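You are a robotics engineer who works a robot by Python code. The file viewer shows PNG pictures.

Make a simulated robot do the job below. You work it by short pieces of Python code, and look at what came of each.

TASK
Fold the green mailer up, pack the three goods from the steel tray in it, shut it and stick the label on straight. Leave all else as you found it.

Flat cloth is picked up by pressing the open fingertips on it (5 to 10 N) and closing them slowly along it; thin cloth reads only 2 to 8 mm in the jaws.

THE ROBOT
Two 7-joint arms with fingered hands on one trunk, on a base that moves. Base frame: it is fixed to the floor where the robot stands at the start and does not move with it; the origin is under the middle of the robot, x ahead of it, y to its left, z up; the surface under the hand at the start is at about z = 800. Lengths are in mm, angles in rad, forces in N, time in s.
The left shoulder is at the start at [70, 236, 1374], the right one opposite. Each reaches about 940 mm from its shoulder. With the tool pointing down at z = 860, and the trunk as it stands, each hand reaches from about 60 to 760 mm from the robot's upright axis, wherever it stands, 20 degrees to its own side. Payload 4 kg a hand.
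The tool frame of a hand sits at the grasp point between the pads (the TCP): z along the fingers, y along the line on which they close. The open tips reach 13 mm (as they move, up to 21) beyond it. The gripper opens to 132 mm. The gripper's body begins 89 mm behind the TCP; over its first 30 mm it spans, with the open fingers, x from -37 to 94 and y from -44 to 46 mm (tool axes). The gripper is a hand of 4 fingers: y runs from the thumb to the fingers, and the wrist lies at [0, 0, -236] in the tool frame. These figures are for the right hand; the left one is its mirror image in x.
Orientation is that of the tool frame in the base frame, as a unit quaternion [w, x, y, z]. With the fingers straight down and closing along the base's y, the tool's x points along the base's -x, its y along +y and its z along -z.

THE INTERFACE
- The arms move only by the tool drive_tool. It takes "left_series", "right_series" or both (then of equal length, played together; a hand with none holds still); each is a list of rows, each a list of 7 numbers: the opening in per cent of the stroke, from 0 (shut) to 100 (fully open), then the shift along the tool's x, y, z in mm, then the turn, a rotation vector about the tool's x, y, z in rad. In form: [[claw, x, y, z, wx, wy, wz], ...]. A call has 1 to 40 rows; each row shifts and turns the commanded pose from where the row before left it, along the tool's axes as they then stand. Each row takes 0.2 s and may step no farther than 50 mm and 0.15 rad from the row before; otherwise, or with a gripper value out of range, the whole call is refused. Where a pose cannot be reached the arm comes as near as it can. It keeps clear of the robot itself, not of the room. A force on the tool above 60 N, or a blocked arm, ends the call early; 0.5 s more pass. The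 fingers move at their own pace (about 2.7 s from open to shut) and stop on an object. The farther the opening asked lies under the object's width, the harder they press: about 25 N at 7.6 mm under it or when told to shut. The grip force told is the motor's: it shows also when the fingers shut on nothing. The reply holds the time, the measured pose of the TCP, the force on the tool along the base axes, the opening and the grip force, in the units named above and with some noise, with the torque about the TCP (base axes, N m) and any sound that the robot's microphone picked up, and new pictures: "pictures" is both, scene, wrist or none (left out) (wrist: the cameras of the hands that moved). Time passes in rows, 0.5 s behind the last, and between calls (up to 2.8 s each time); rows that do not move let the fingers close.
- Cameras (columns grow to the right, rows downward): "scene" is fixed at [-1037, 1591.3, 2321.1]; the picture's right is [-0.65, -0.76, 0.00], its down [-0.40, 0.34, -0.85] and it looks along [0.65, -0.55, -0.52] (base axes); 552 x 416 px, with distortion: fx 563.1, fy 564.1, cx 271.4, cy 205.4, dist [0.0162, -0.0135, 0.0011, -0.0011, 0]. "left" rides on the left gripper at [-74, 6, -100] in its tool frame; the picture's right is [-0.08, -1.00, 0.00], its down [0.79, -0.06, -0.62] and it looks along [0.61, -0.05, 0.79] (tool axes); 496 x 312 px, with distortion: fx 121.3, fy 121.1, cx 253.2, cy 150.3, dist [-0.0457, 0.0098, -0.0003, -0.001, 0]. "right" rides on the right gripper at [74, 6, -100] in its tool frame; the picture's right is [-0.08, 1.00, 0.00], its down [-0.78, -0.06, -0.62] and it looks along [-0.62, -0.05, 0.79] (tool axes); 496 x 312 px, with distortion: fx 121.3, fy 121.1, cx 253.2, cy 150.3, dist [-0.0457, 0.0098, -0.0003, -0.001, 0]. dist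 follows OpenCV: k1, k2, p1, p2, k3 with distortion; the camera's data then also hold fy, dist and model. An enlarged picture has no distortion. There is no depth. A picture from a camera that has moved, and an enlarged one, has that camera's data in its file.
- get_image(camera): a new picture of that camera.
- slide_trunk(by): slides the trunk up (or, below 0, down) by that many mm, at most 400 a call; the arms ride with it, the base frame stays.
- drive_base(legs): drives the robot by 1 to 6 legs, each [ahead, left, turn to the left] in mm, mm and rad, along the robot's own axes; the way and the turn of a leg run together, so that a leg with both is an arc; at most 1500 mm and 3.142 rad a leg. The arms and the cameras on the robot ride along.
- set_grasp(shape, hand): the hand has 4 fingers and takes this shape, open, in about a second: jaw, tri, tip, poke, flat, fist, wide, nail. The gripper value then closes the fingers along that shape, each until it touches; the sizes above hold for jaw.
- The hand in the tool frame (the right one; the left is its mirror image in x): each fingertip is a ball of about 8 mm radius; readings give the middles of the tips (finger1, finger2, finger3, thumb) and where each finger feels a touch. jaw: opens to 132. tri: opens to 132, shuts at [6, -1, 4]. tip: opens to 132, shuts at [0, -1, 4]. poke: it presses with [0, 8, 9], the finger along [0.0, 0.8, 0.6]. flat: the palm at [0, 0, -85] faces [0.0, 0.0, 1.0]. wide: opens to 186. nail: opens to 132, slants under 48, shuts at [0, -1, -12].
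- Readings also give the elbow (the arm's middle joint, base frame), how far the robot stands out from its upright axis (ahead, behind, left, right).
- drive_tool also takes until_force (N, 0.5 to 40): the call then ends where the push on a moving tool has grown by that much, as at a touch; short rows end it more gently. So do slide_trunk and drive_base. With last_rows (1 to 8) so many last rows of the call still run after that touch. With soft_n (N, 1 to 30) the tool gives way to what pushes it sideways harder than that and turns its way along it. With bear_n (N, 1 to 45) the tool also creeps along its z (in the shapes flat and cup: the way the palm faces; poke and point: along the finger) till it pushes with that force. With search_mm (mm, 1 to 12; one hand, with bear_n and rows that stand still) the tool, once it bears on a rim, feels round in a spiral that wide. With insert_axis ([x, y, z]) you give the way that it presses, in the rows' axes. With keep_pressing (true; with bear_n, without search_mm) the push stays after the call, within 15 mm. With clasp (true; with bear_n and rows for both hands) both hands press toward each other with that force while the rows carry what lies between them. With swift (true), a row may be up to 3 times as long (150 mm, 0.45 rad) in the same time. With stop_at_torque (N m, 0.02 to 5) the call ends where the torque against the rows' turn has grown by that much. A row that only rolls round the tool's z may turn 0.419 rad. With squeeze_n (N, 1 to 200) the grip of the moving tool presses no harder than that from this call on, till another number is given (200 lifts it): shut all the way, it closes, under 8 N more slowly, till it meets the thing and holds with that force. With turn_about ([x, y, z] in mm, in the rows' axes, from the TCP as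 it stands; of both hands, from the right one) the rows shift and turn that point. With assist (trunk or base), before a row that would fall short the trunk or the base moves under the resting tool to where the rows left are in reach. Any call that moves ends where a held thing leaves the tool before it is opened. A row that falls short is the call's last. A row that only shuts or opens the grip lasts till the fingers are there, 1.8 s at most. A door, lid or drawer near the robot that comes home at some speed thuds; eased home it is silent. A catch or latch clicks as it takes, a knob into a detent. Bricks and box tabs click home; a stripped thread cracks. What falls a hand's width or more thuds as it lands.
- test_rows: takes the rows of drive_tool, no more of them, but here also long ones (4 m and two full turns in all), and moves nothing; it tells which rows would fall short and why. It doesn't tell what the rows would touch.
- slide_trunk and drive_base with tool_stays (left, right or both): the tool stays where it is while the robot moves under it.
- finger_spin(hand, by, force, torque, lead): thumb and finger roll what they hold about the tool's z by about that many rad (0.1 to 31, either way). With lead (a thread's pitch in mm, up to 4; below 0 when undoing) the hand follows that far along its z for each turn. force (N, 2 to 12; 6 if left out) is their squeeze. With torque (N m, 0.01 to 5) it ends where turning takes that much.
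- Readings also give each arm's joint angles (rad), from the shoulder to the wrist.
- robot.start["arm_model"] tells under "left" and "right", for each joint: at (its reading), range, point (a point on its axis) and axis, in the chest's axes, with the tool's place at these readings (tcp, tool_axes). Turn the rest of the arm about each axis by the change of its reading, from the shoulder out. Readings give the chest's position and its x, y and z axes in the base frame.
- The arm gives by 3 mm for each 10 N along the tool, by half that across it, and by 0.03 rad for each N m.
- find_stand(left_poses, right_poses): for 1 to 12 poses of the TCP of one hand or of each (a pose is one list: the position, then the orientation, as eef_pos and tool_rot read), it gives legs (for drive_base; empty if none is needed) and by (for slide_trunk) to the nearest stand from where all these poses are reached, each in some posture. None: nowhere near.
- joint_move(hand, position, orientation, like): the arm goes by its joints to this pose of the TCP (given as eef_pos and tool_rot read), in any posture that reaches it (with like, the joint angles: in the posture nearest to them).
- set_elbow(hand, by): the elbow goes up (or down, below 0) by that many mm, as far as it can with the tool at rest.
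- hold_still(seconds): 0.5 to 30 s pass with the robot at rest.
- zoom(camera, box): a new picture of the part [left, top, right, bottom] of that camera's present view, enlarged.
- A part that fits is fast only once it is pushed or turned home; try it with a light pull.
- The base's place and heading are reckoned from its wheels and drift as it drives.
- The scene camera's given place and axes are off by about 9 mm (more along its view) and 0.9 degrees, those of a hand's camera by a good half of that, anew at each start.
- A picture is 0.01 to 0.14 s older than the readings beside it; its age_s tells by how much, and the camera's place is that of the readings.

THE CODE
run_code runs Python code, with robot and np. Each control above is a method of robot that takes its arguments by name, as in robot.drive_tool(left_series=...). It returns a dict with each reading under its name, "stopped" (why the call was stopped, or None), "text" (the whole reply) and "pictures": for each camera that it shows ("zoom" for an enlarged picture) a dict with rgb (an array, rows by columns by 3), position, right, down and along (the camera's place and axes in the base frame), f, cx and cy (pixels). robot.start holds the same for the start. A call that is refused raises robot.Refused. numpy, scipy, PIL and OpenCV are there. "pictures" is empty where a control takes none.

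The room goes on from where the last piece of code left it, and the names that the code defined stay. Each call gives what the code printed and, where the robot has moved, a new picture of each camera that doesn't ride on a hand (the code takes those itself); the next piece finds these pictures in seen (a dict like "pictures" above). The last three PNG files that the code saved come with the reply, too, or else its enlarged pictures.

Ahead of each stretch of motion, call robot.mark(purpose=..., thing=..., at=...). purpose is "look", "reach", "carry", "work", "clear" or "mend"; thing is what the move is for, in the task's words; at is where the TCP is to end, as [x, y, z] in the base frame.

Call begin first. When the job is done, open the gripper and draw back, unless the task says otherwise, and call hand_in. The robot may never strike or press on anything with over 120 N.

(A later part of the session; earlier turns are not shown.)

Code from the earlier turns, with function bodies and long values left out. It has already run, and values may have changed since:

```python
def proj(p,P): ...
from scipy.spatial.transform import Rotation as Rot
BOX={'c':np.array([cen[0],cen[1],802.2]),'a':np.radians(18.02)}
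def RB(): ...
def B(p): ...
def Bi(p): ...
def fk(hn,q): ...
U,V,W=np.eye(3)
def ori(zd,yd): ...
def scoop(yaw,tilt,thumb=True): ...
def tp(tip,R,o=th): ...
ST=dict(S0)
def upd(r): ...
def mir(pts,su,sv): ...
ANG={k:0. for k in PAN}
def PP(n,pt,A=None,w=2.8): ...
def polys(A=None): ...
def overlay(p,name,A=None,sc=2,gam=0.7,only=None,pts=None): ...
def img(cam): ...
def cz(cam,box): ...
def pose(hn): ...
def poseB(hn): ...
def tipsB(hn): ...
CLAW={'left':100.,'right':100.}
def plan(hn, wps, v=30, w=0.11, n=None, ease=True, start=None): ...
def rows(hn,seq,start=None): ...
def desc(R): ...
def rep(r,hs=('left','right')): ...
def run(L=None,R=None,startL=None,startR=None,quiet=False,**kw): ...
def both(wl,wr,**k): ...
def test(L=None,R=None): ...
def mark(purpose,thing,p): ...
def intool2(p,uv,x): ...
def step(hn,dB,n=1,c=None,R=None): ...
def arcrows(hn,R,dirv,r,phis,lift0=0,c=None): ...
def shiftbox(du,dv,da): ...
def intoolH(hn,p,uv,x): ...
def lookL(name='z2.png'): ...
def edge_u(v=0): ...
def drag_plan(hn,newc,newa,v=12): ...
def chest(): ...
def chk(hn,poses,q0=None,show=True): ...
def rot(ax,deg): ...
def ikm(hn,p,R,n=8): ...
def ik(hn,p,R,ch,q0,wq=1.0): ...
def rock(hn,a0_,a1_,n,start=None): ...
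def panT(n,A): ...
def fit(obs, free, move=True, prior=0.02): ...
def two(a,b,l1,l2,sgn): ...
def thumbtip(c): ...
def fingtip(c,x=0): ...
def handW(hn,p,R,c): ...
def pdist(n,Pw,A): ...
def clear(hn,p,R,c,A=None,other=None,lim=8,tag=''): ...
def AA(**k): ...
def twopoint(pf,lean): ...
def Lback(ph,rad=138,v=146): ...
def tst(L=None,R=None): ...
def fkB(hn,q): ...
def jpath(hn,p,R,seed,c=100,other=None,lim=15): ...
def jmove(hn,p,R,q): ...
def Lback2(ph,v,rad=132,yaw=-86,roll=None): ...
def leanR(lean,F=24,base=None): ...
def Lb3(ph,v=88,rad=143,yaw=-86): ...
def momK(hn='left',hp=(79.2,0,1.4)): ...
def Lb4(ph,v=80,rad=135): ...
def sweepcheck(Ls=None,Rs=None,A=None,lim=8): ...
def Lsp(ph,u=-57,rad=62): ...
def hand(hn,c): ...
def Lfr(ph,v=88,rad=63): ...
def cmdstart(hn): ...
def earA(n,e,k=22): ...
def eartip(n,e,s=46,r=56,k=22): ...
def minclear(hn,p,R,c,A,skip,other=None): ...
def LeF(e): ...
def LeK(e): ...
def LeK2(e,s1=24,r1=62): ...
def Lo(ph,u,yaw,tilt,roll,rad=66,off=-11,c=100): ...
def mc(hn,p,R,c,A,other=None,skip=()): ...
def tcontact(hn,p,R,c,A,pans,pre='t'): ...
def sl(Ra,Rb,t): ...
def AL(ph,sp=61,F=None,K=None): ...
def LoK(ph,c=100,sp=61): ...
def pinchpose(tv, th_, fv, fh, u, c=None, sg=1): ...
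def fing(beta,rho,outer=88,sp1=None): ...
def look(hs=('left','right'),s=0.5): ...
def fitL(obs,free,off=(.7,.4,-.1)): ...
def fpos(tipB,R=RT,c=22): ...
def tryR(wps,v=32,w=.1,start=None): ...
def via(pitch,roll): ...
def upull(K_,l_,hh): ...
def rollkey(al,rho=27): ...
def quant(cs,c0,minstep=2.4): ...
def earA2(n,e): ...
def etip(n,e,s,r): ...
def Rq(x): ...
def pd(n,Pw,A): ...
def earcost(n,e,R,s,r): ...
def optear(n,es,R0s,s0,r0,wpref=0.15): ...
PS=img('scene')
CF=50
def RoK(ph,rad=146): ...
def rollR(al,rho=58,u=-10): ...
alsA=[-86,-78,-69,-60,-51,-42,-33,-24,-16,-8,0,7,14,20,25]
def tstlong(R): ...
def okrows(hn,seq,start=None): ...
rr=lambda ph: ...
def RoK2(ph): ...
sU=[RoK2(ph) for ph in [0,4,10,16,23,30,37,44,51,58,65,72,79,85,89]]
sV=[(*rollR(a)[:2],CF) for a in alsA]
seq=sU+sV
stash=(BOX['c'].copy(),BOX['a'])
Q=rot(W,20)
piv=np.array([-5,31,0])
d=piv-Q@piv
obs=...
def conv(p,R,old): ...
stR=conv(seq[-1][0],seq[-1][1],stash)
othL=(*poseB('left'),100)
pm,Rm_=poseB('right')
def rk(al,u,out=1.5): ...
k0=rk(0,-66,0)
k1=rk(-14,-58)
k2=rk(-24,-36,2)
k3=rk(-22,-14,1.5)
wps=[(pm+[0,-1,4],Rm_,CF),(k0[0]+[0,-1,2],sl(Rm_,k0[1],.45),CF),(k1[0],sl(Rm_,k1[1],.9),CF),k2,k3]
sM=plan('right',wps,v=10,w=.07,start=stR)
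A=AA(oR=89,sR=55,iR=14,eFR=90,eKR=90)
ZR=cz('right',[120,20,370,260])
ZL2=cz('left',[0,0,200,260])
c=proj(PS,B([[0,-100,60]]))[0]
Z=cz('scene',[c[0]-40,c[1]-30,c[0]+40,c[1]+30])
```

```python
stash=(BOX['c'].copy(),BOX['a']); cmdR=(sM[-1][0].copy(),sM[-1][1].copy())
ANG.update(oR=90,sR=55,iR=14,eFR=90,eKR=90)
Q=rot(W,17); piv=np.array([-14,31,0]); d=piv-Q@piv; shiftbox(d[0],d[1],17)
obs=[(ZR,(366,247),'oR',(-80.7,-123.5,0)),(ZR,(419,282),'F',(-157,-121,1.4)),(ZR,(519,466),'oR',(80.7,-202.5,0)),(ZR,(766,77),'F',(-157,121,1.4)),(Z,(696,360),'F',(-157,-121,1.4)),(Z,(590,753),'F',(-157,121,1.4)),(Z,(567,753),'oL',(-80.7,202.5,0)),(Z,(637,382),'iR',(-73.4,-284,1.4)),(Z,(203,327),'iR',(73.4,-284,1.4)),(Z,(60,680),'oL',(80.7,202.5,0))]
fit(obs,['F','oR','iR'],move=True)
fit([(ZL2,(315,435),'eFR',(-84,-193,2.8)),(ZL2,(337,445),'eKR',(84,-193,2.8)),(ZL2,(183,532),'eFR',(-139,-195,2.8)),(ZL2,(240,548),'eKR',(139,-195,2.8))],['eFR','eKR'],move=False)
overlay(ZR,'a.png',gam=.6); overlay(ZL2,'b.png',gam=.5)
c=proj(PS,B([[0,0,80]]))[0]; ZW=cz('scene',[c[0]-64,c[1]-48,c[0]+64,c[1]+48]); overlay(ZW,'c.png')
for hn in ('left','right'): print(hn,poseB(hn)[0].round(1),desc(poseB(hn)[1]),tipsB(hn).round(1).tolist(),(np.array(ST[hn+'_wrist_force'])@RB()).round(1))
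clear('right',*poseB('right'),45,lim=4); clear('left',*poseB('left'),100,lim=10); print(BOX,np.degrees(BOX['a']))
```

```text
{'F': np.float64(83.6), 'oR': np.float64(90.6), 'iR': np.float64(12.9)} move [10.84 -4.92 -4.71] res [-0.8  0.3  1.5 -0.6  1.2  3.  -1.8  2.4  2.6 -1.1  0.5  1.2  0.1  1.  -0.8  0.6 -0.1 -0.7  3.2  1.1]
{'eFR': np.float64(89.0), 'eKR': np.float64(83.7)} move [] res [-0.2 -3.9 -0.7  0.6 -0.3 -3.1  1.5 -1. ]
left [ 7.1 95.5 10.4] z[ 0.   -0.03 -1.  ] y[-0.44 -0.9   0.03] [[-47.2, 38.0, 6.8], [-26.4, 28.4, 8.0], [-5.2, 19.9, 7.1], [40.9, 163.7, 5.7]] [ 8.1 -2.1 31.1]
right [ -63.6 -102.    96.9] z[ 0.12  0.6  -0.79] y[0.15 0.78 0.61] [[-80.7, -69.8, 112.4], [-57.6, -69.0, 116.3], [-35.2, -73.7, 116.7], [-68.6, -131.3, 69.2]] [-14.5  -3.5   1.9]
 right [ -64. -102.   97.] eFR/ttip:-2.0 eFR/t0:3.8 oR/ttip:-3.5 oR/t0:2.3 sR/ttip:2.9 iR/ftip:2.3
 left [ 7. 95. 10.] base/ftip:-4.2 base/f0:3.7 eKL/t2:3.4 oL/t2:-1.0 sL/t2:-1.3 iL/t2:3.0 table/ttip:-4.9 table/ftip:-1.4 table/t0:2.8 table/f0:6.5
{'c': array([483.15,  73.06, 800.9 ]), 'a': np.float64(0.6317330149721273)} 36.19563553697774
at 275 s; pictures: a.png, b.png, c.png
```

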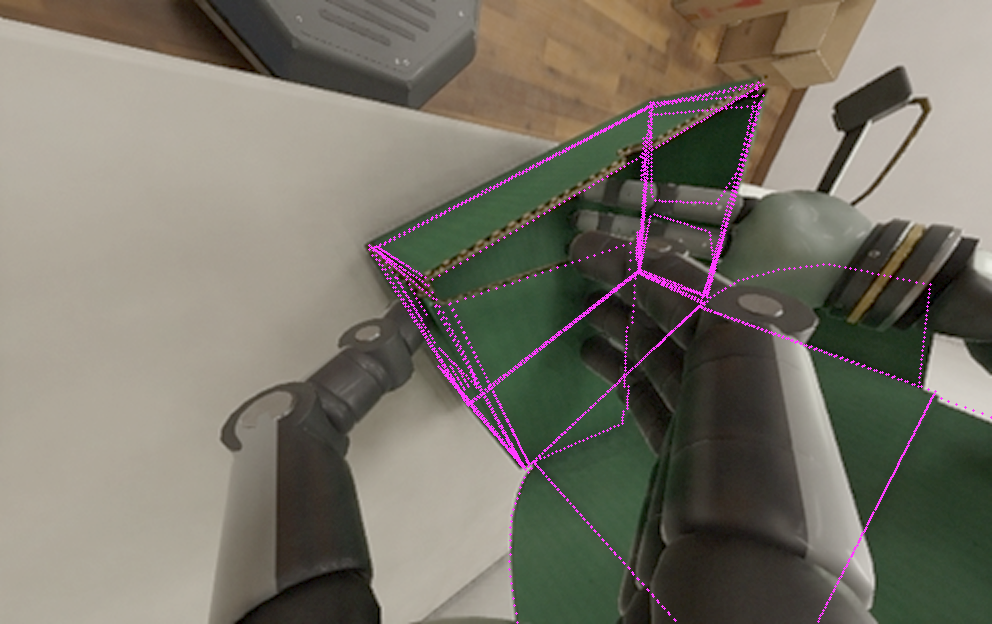

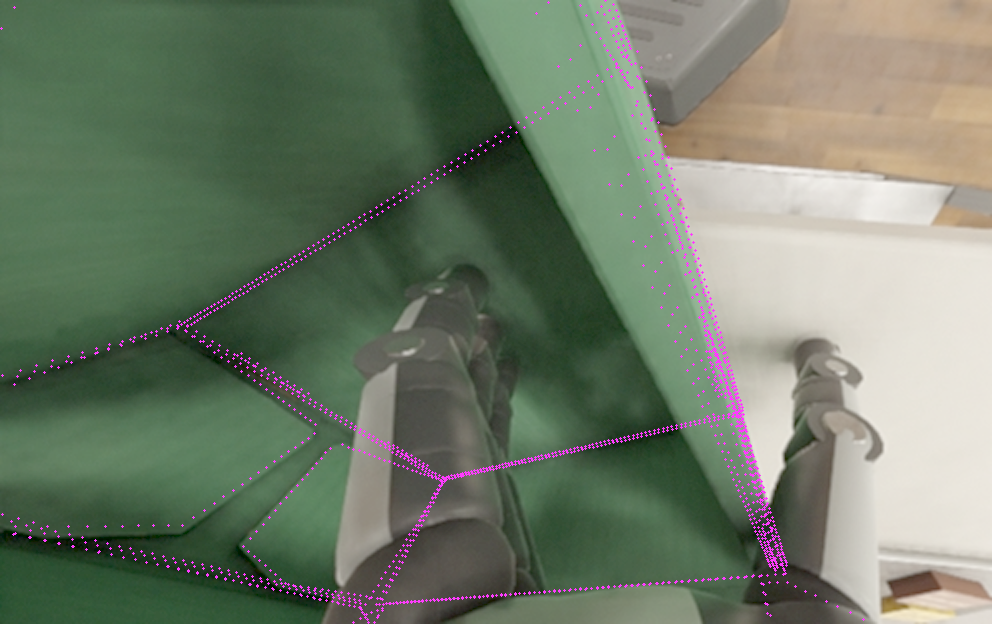

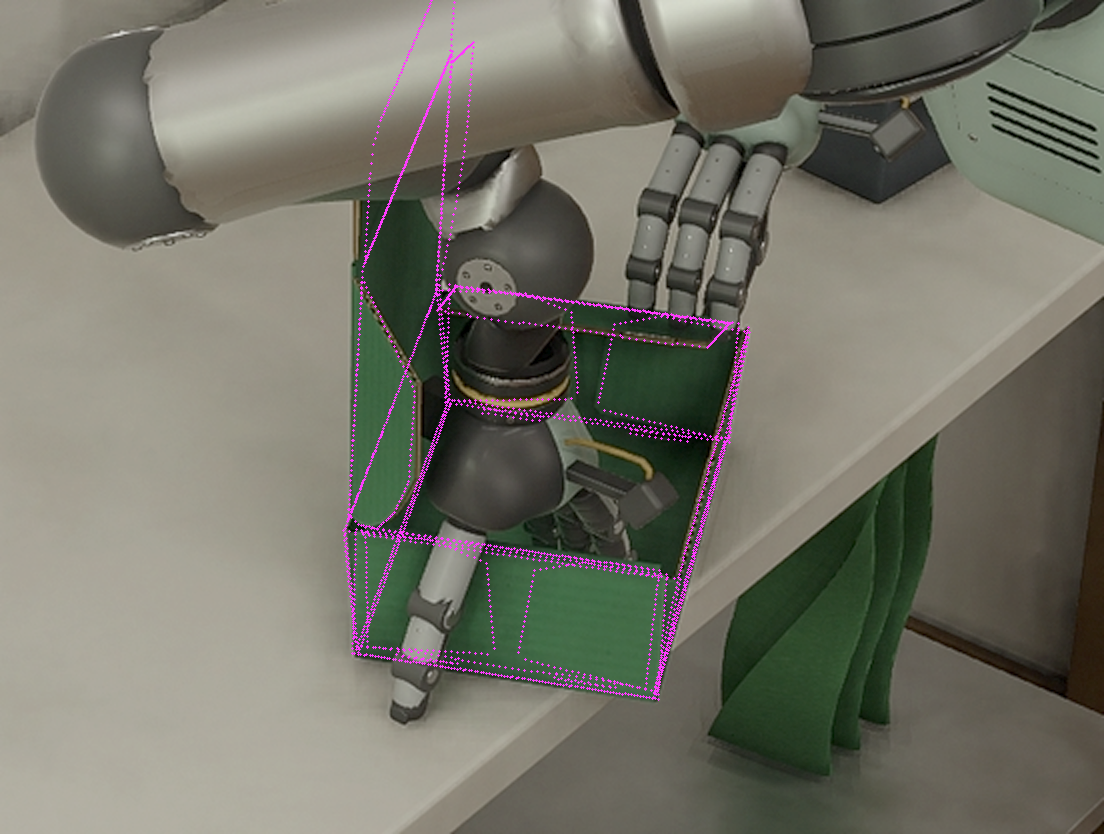

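```python
stR=conv(*cmdR,stash); pm,Rm_=poseB('right'); print(stR[0],pm)
CF=55
k1=rk(-40,-68,3); k2=rk(-62,-66,5)
wps=[(pm+[-5,-1,2],Rm_,55),(k1[0],sl(Rm_,k1[1],.75),55),k2]
sM=plan('right',wps,v=9,w=.07,start=stR); sM=[(p,R,55) for p,R,c in sM]; print(len(sM),okrows('right',sM,stR)); print(robot.test_rows(right_series=rows('right',sM,stR))['text'].split('\n')[0])
for p,R,c in sM: print((p+R@thumbtip(c)).round(),(p+R@fingtip(c,23)).round(),(p+R@fingtip(c,-23)).round())
print('wrist',B(k2[0]-236*k2[1][:,2]).round())
mark('mend','mailer: right inner wall',sM[-1][0]); r=run(R=sM,startR=stR); print(tipsB('right').round(1))
A=AA(oR=84,sR=40,iR=8)
ZR=cz('right',[120,20,370,260]); overlay(ZR,'a.png',A,only=['iR','oR','F'],gam=.6)
ZL2=cz('left',[0,0,200,260]); overlay(ZL2,'b.png',A,only=['eFR','eKR','base'],gam=.5)
c=proj(PS,B([[0,-60,60]]))[0]; Z=cz('scene',[c[0]-44,c[1]-33,c[0]+44,c[1]+33]); overlay(Z,'c.png',A,only=['iR','oR','F','oL'])
```

```text
[-56.82 -99.91  93.41] [ -63.64 -101.95   96.9 ]
13 (np.float64(7.2), np.float64(0.063))
every row is in reach
[ -67. -134.   64.] [-75. -58. 118.] [-30. -68. 118.]
[ -73. -135.   67.] [-81. -60. 121.] [-36. -69. 121.]
[ -74. -137.   67.] [-85. -63. 123.] [-39. -71. 123.]
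[ -73. -138.   65.] [-86. -68. 124.] [-41. -74. 124.]
[ -72. -140.   63.] [-87. -73. 125.] [-42. -78. 125.]
[ -70. -141.   60.] [-89. -78. 127.] [-43. -81. 126.]
[ -69. -142.   59.] [-89. -83. 128.] [-43. -85. 128.]
[ -69. -142.   58.] [-89. -88. 131.] [-43. -90. 130.]
[ -68. -142.   57.] [-89. -93. 133.] [-43. -94. 133.]
[ -67. -142.   57.] [-89. -98. 136.] [-43. -99. 136.]
[ -67. -142.   57.] [ -89. -103.  139.] [ -43. -104.  139.]
[ -66. -141.   58.] [ -89. -106.  141.] [ -43. -107.  141.]
[ -66. -141.   58.] [ -89. -108.  142.] [ -43. -108.  142.]
wrist [ 636. -247.  987.]
t 278.8 stopped None
  left [ 5.1 97.  11.8] z[-0.01 -0.02 -1.  ] y[-0.46 -0.89  0.02] F [ 4.7 -0.7 29.3] T [-0.4   0.38  0.56] open 129.6 q [ 1.13  0.49 -1.88  1.85 -1.13 -0.52  1.34]
  right [ -64.1 -127.4  103.9] z[ 0.    0.93 -0.36] y[0.   0.36 0.93] F [-0.5 -0.9 -0.7] T [-0.03  0.04  0.02] open 73.3 q [ 1.08  0.69 -1.76  1.18 -1.02  1.04 -0.07]
   left_still pressing with : 30
   left_touch : [[-23.7, 77.7, 10.6], [0.4, 73.9, 11.1], [23.3, 73.4, 10.8], [-1.4, -80.9, 10.2]]
   right_touch : [None, None, None, [0.5, -42.0, 11.6]]
   right joints allow a turn about the tool's z of : [3.316, -3.84]
[[ -87.3 -105.9  143.3]
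 [ -64.  -107.   143.6]
 [ -40.4 -107.6  143. ]
 [ -63.6 -140.5   60.3]]
at 279 s; pictures: scene, a.png, b.png, c.png
```

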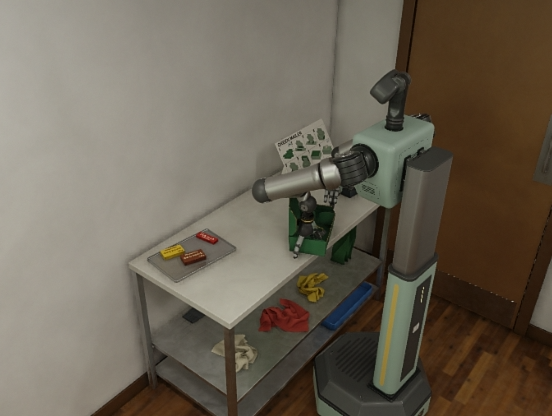

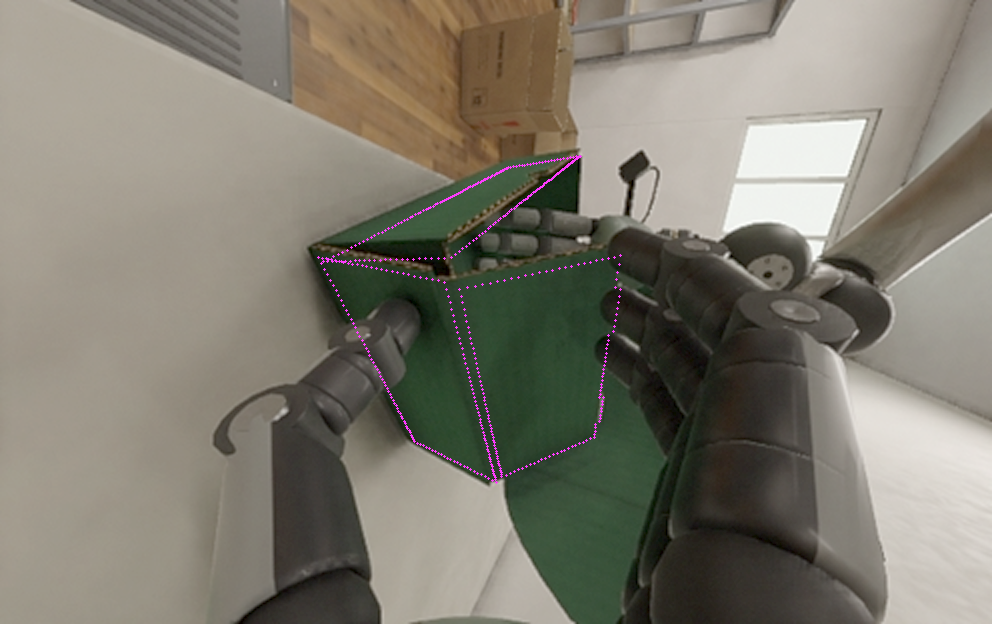

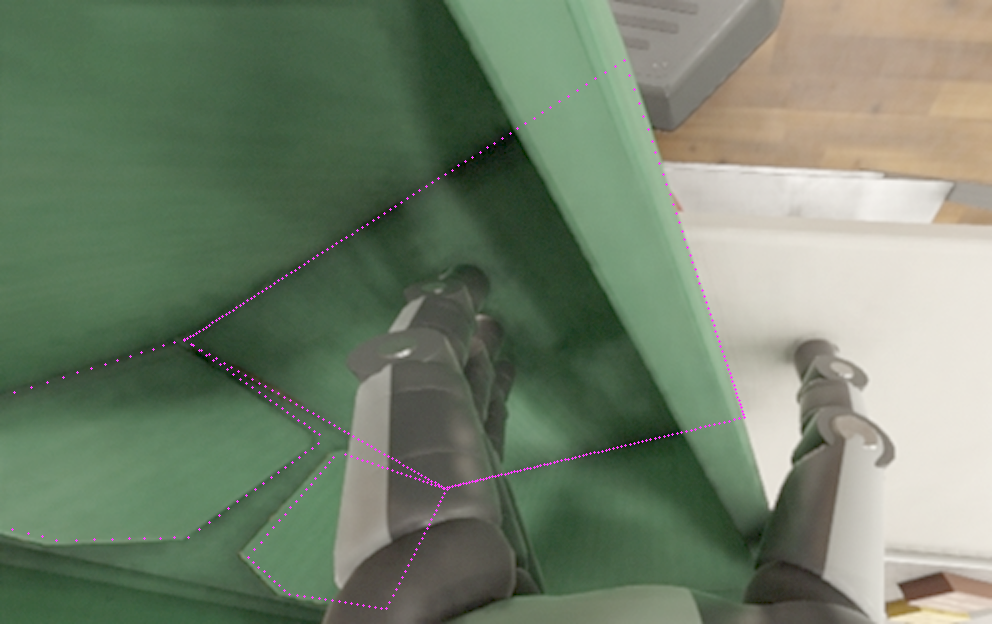

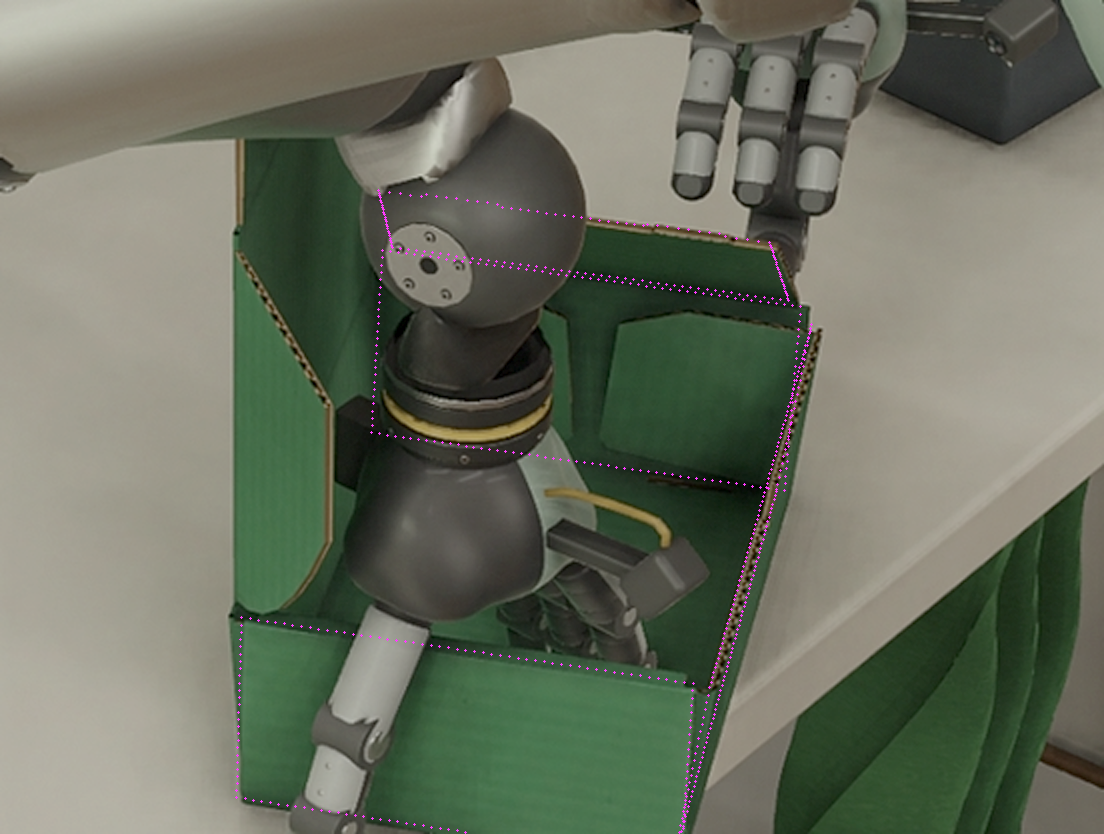

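```python
Q=rot(W,-0.9); piv=np.array([-26,28,0]); d=piv-Q@piv; shiftbox(d[0]-.5,d[1],-0.9)
CF=55; U0=-16
sS=plan('right',[rk(-62,U0,5)],n=6); sS=[(p,R,55) for p,R,c in sS]
alsB=[-54,-46,-38,-30,-22,-14,-7,0,7,13,19]
sV=[rk(a,U0,np.interp(a,[-54,-30],[4,0])) for a in alsB]
print(okrows('right',sS+sV),tst(R=sS+sV+[rollR(a,u=U0) for a in (35,50,70,90)]))
clear('right',*sV[-1],AA(oR=90,sR=85,iR=24),(*poseB('left'),100),lim=8)
mark('work','mailer: right inner wall',sV[-1][0]); r=run(R=sS+sV,until_force=8); print(tipsB('right').round(1))
A=AA(oR=90,sR=85,iR=24,eFR=90,eKR=90)
ZR=cz('right',[120,20,370,260]); overlay(ZR,'a.png',A,only=['iR','oR','F'],gam=.6)
ZL2=cz('left',[0,0,200,260]); overlay(ZL2,'b.png',A,only=['eFR','eKR','base'],gam=.5)
c=proj(PS,B([[0,-60,60]]))[0]; Z=cz('scene',[c[0]-44,c[1]-33,c[0]+44,c[1]+33]); overlay(Z,'c.png',A,only=['iR','oR','F','oL'])
```

```text
(np.float64(11.3), np.float64(0.098)) every row is in reach
 right [-16. -99.  53.] eFR/ttip:2.9 eFR/t0:7.7 oR/ttip:1.5 oR/t0:6.3 iR/ftip:1.0 iR/f0:7.9
t 283.8 stopped None
  left [ 4.2 97.4 12.1] z[-0.   -0.02 -1.  ] y[-0.45 -0.89  0.02] F [ 3.6  0.  30.2] T [-0.38  0.24  0.48] open 131.7 q [ 1.13  0.48 -1.88  1.85 -1.14 -0.52  1.34]
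  right [-14.6 -98.2  54.8] z[ 0.    0.53 -0.85] y[0.   0.85 0.53] F [-0.7  0.2  0.9] T [ 0.08 -0.02  0.02] open 72.6 q [ 1.12  0.64 -1.67  1.53 -0.99  0.18  0.33]
   left_still pressing with : 30
   left_touch : [[-23.9, 76.8, 10.7], [0.2, 74.7, 10.9], [22.4, 73.8, 11.1], [-1.4, -77.9, 10.6]]
   right_touch : [[22.6, 39.2, 10.3], [0.1, 39.2, 9.7], [-22.8, 38.4, 9.6], None]
   right joints allow a turn about the tool's z of : [2.793, -3.665]
[[ -37.6  -57.8   73.4]
 [ -14.5  -57.9   74.1]
 [   9.1  -58.8   74. ]
 [ -14.3 -135.6   27.6]]
at 284 s; pictures: scene, a.png, b.png, c.png
```

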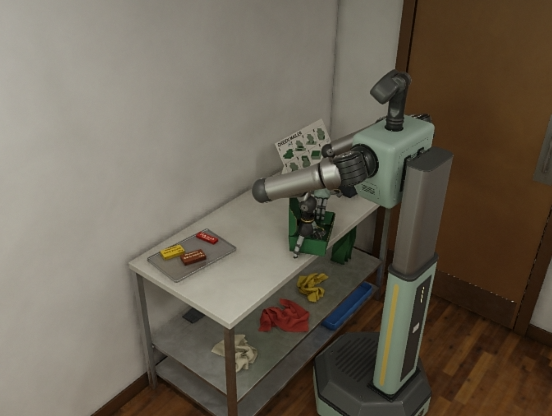

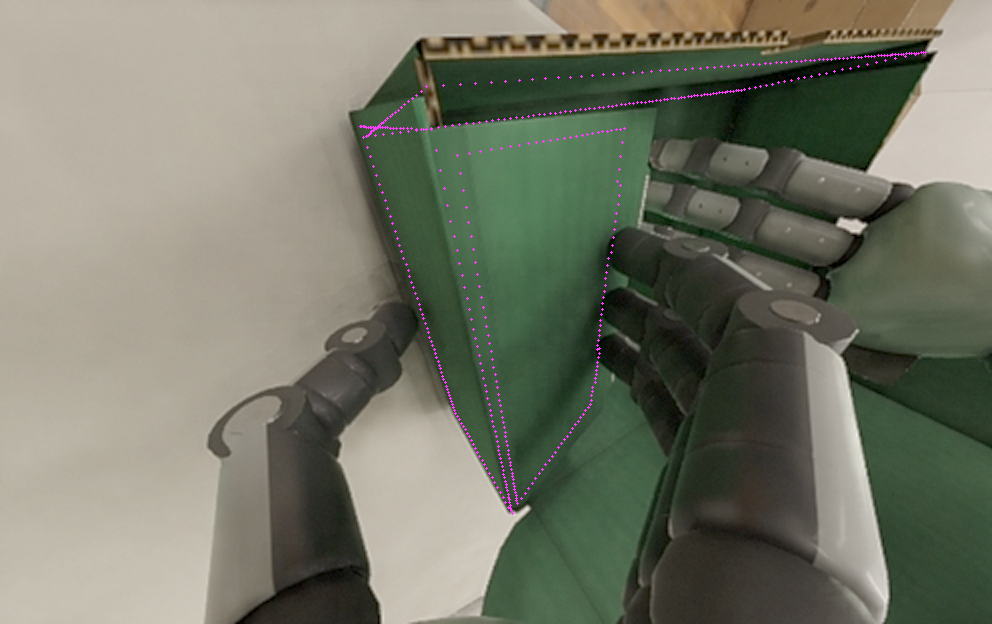

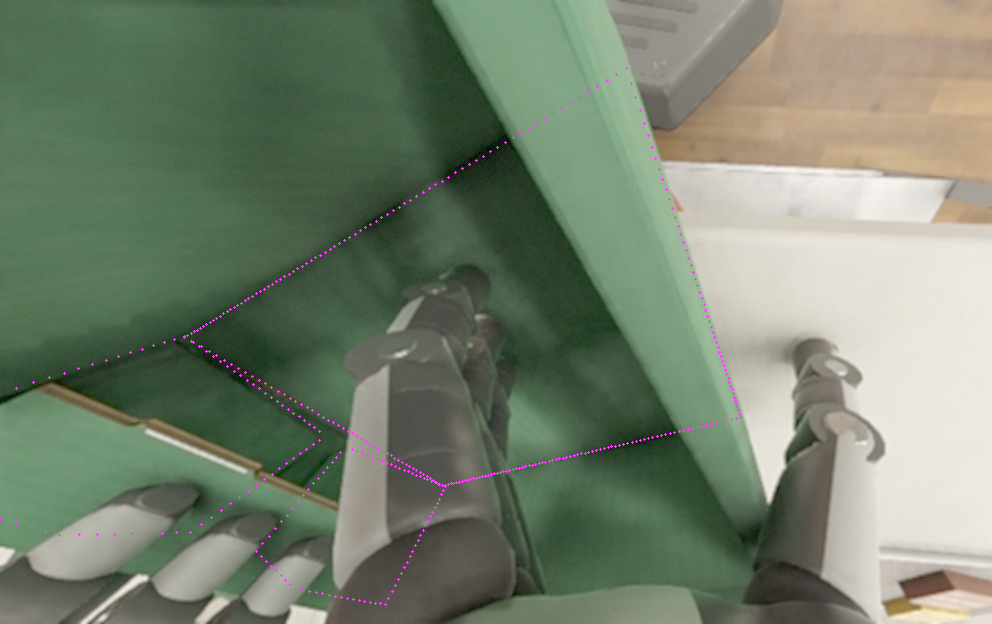

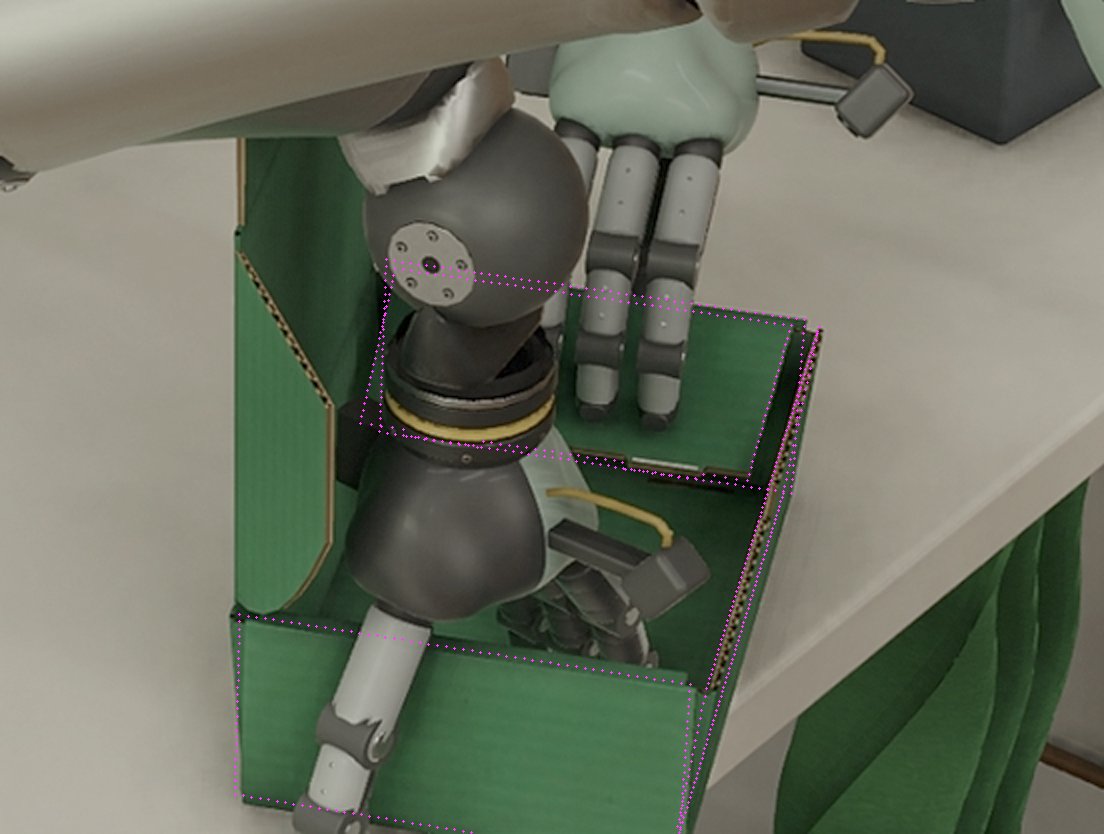

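```python
als=np.interp(np.linspace(0,1,17)[1:],[0,.35,1],[19,33,52])
seq=[rollR(a,u=-15) for a in als]; print([round(s[2]) for s in seq])
cmd=[50]*2+[45]*3+[40]*3+[36]*3+[32]*5
seq=[(p,R,c) for (p,R,_),c in zip(seq,cmd)]; print(okrows('right',seq))
mark('work','mailer: right inner wall',seq[-1][0]); r=run(R=seq); print(tipsB('right').round(1),ST['right_grip_force'])
ZR=cz('right',[120,20,370,260]); overlay(ZR,'a.png',only=[],gam=.6)
ZL2=cz('left',[0,60,160,260]); overlay(ZL2,'b.png',only=[],gam=.5)
```

```text
[51, 50, 49, 48, 46, 45, 44, 43, 42, 41, 40, 39, 37, 36, 35, 34]
(np.float64(3.1), np.float64(0.024))
t 287.5 stopped None
  left [ 3.9 97.4 12.2] z[-0.01 -0.03 -1.  ] y[-0.45 -0.89  0.03] F [ 3.9 -0.2 29.7] T [-0.33  0.32  0.37] open 131.6 q [ 1.13  0.49 -1.88  1.85 -1.13 -0.52  1.33]
  right [ -17.  -105.2   35.6] z[-0.    0.32 -0.95] y[-0.    0.95  0.32] F [ 0.3 -1.8  3.9] T [-0.09 -0.01  0.01] open 40.0 q [ 1.16  0.58 -1.75  1.59 -1.02 -0.06  0.45]
   left_still pressing with : 30
   left_touch : [[-24.7, 76.8, 10.8], [-0.8, 72.9, 11.7], [22.9, 73.9, 10.9], [-0.5, -77.0, 11.1]]
   right_touch : [[23.4, 21.5, 7.1], [0.3, 20.8, 6.8], [-22.9, 21.0, 7.2], [-0.3, -19.2, 4.4]]
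   right joints allow a turn about the tool's z of : [2.793, -3.84]
[[ -40.1  -76.7   39.8]
 [ -16.9  -78.2   39.3]
 [   5.6  -77.1   39.1]
 [ -17.4 -130.7   24.5]] 1.7
at 288 s; pictures: scene, a.png, b.png
```

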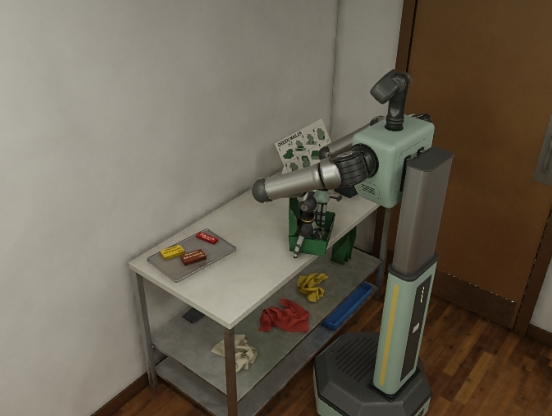

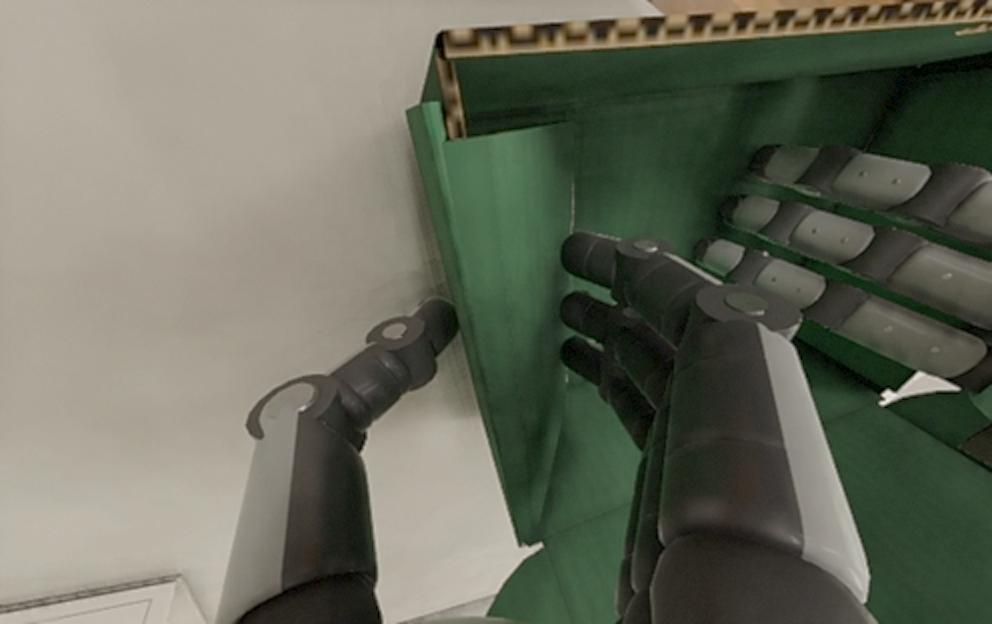

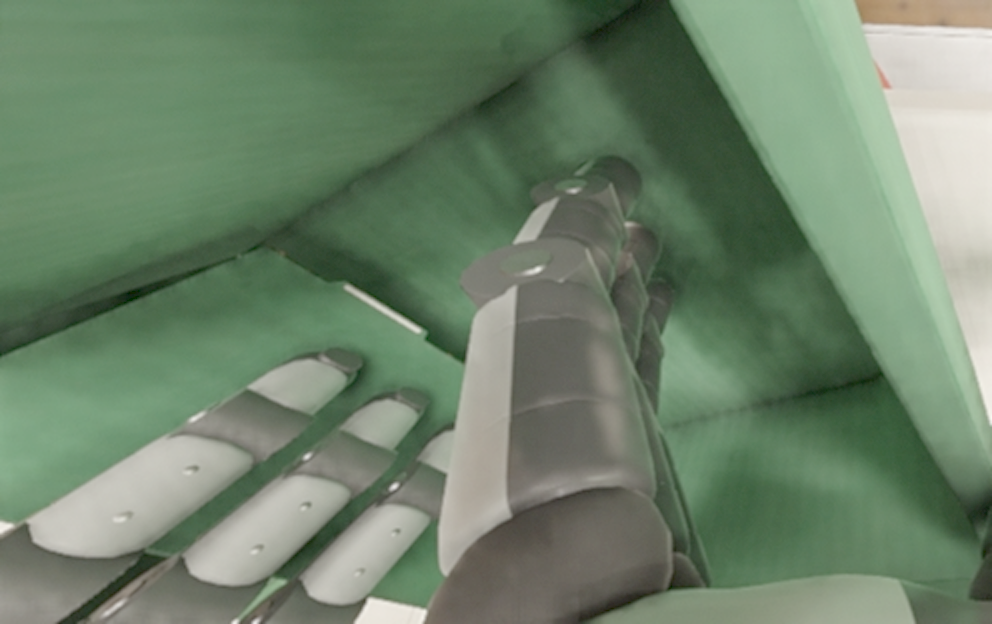

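```python
als=[58,63,68,72,76,80,83,86,88,90]
seq=[]
for a in als:
    p,R,c=rollR(a,rho=57,u=-17); seq.append((p+[0,1.5,np.interp(a,[70,90],[0.5,1.5])],R,c))
print([round(s[2]) for s in seq])
cmd=[26,22,19,16,13,10,7,0,0,0]
seq=[(p,R,c) for (p,R,_),c in zip(seq,cmd)]; seq+=[seq[-1]]*8; print(okrows('right',seq))
mark('work','mailer: right inner wall',seq[-1][0]); r=run(R=seq); print(tipsB('right').round(1),ST['right_grip_force'])
ZR=cz('right',[120,20,370,260]); overlay(ZR,'a.png',only=[],gam=.6)
ZL2=cz('left',[20,100,140,200]); overlay(ZL2,'b.png',only=[],gam=.5)
```

```text
[30, 26, 22, 20, 17, 14, 11, 9, 7, 6]
(np.float64(2.4), np.float64(0.036))
t 291.7 stopped None
  left [ 3.9 97.6 11.4] z[-0.   -0.02 -1.  ] y[-0.46 -0.89  0.02] F [ 2.1  0.4 29.5] T [-0.47  0.17  0.29] open 130.3 q [ 1.13  0.48 -1.88  1.85 -1.13 -0.52  1.33]
  right [ -17.6 -115.5   29.9] z[-0.    0.13 -0.99] y[0.   0.99 0.13] F [-0.3  5.8  1.4] T [ 0.22 -0.01 -0.02] open 22.3 q [ 1.19  0.51 -1.79  1.63 -1.1  -0.25  0.57]
   left_mean force : [3.31, 1.21, 30.39]
   left_still pressing with : 30
   left_touch : [[-24.2, 76.6, 10.8], [-0.4, 75.6, 10.8], [23.0, 75.6, 10.8], [-1.5, -79.1, 10.0]]
   right_mean force : [-4.6, 4.26, 1.49]
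   right_touch : [[23.4, 12.1, 4.5], [0.0, 11.7, 4.2], [-22.8, 12.0, 5.0], [0.1, -8.8, 3.6]]
   right joints allow a turn about the tool's z of : [2.618, -3.84]
[[ -40.6  -98.    27.9]
 [ -17.8  -98.4   27.7]
 [   5.7  -98.3   28. ]
 [ -17.6 -130.6   25.8]] 24.5
at 292 s; pictures: scene, a.png, b.png
```

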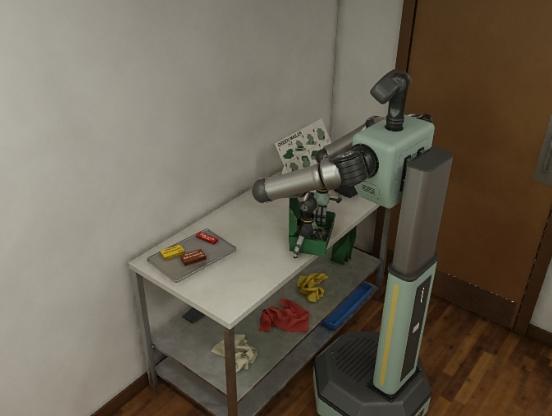

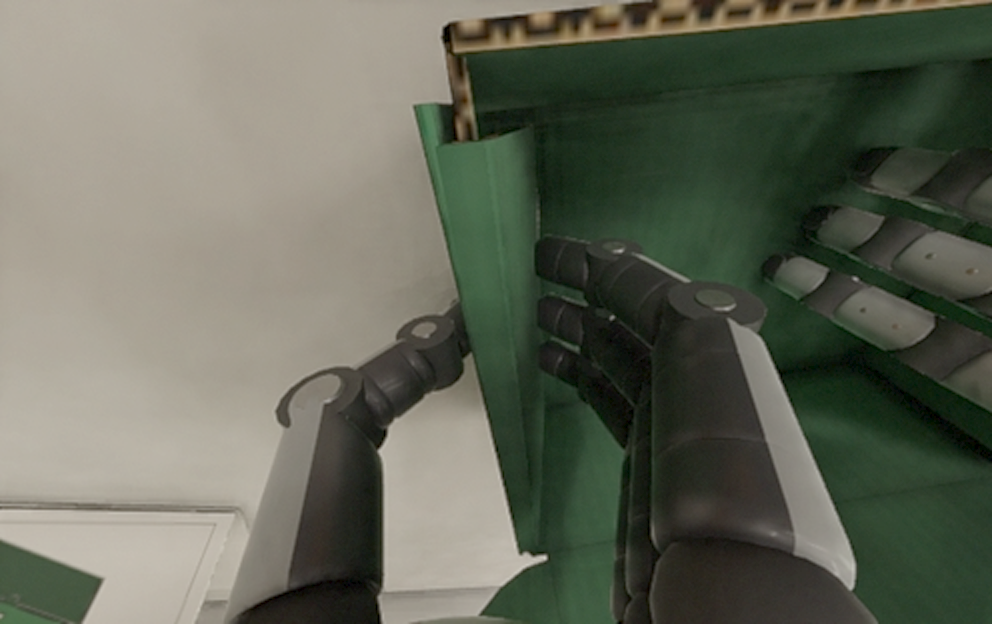

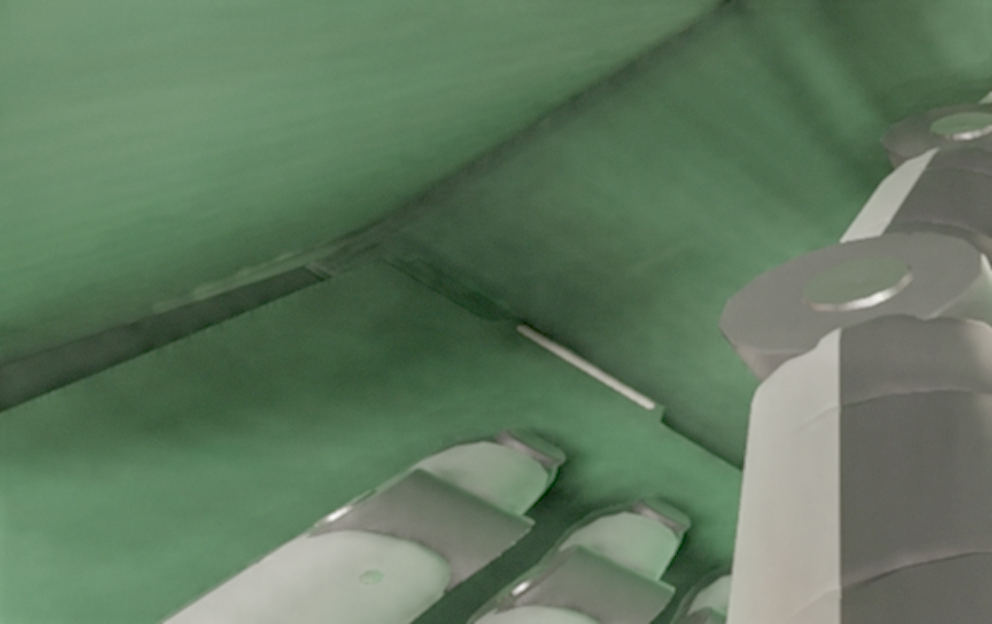

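```python
p,R=poseB('right'); tt=p+R@thumbtip(15)
def turnrows(hn,axisB,deg,pivotB,n,dB=(0,0,0),c=None):
    p,R=poseB(hn); out=[]
    for i in range(1,n+1):
        Q=rot(axisB,deg*i/n); out.append((pivotB+Q@(p-pivotB)+np.array(dB)*i/n,Q@R,CLAW[hn] if c is None else c))
    return out
seq=turnrows('right',U,8,tt,5,c=0); seq+=[seq[-1]]*5
mark('work','mailer: right inner wall',seq[-1][0]); r=run(R=seq); print(tipsB('right').round(1),ST['right_grip_force'])
ZR=cz('right',[120,20,370,260]); overlay(ZR,'a.png',only=[],gam=.6)
ZL2=cz('left',[20,100,140,200]); overlay(ZL2,'b.png',only=[],gam=.5)
```

```text
t 294.1 stopped None
  left [ 3.7 97.6 11.6] z[-0.01 -0.02 -1.  ] y[-0.46 -0.89  0.02] F [ 3.4  0.8 30.9] T [-0.38  0.37  0.22] open 131.6 q [ 1.13  0.49 -1.88  1.85 -1.13 -0.52  1.33]
  right [ -16.1 -119.7   29.8] z[ 0.    0.25 -0.97] y[-0.    0.97  0.25] F [-0.4  0.1  0. ] T [-0.07  0.04  0.02] open 11.2 q [ 1.17  0.57 -1.76  1.59 -1.04 -0.12  0.46]
   left_mean force : [2.4, 2.49, 30.69]
   left_still pressing with : 30
   left_touch : [[-23.2, 77.0, 11.1], [-0.4, 74.0, 11.3], [23.0, 73.2, 11.1], [0.0, -77.4, 11.2]]
   right_mean force : [-1.0, -0.4, -0.32]
   right_touch : [[22.7, 5.4, 3.1], [0.3, 5.6, 3.1], [-23.3, 4.9, 1.3], [0.1, -4.4, 2.8]]
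   right joints allow a turn about the tool's z of : [2.618, -3.84]
[[ -39.  -108.3   29.1]
 [ -16.  -107.3   29.3]
 [   7.3 -108.5   29.2]
 [ -16.3 -130.    25.4]] 25.1
at 294 s; pictures: scene, a.png, b.png
```

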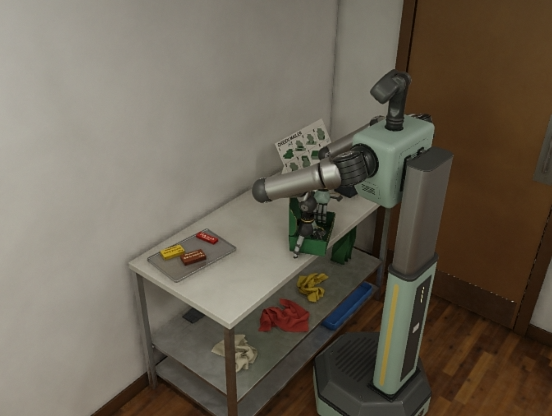

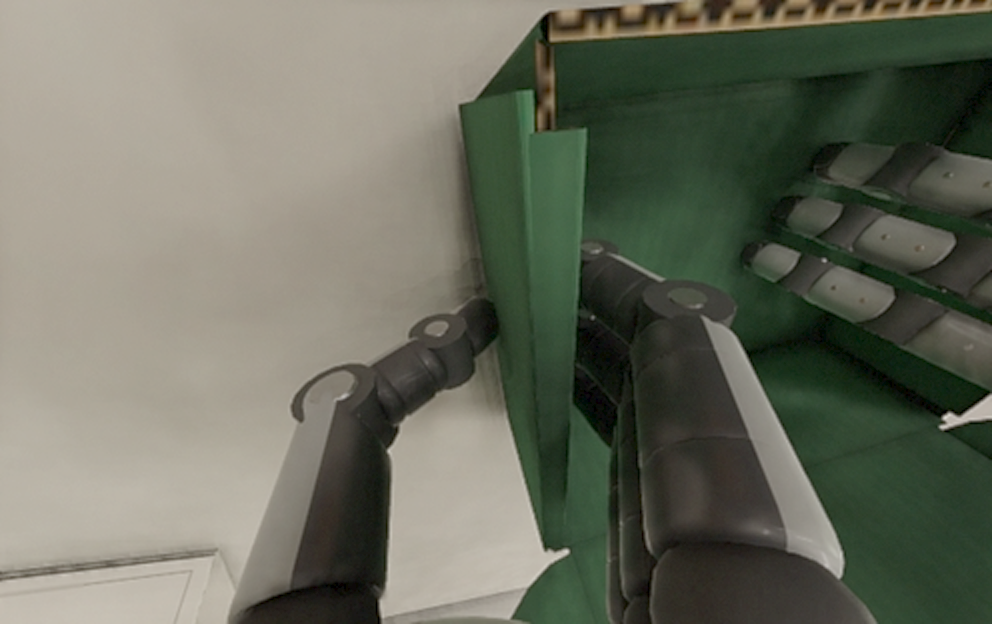

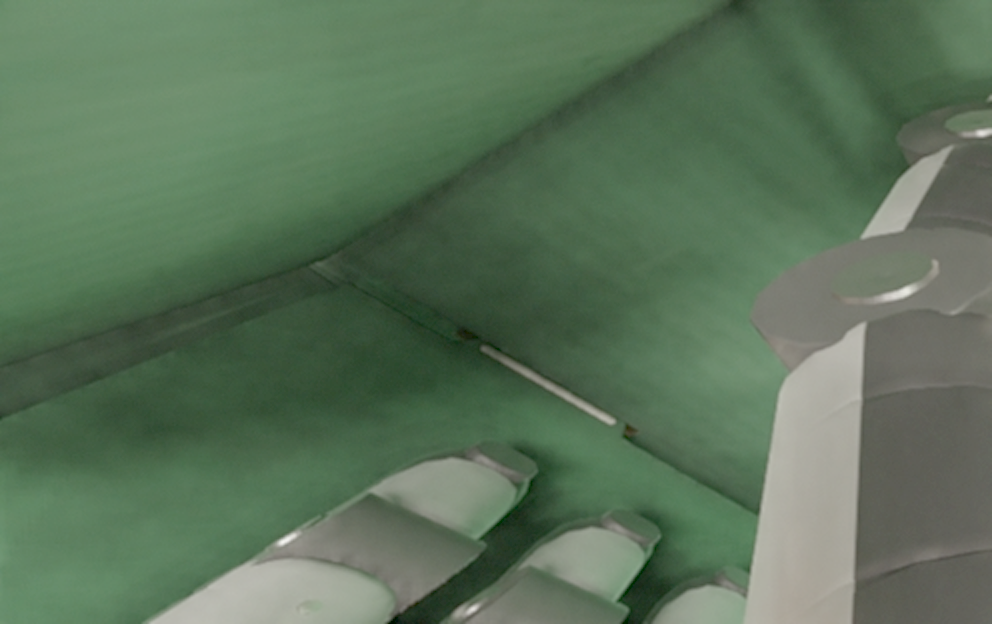

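```python
p,R=poseB('right'); tt=p+R@thumbtip(5)
seq=turnrows('right',U,-12,tt,6,dB=(0,0,-1),c=0); seq+=[seq[-1]]*2
mark('work','mailer: right inner wall',seq[-1][0]); r=run(R=seq); print(tipsB('right').round(1),ST['right_grip_force'])
ZR=cz('right',[120,20,370,260]); overlay(ZR,'a.png',only=[],gam=.6)
ZL2=cz('left',[20,100,140,200]); overlay(ZL2,'b.png',only=[],gam=.5)
```

```text
t 296.0 stopped None
  left [ 3.7 97.7 11.7] z[-0.01 -0.02 -1.  ] y[-0.46 -0.89  0.02] F [ 4.6  1.1 31.3] T [-0.39  0.31  0.22] open 131.9 q [ 1.13  0.48 -1.88  1.85 -1.13 -0.52  1.32]
  right [ -17.1 -118.4   29.3] z[-0.    0.04 -1.  ] y[0.   1.   0.04] F [-3.4 -0.9  5.9] T [ 0.06  0.03 -0.03] open 10.4 q [ 1.2   0.46 -1.8   1.63 -1.16 -0.32  0.63]
   left_mean force : [3.37, 2.3, 31.02]
   left_still pressing with : 30
   left_touch : [[-24.6, 75.4, 11.1], [-0.2, 74.3, 11.2], [23.4, 73.0, 11.3], [0.0, -76.6, 10.9]]
   right_mean force : [-2.16, -2.36, 5.77]
   right_touch : [[22.9, 4.2, 4.1], [0.4, 3.8, 3.1], [-23.2, 3.6, 2.9], [0.0, -4.9, 2.5]]
   right joints allow a turn about the tool's z of : [2.443, -4.014]
[[ -40.  -107.9   25.5]
 [ -16.9 -108.1   26.8]
 [   6.  -108.2   27.6]
 [ -17.3 -129.4   27.1]] 25.2
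at 296 s; pictures: scene, a.png, b.png
```

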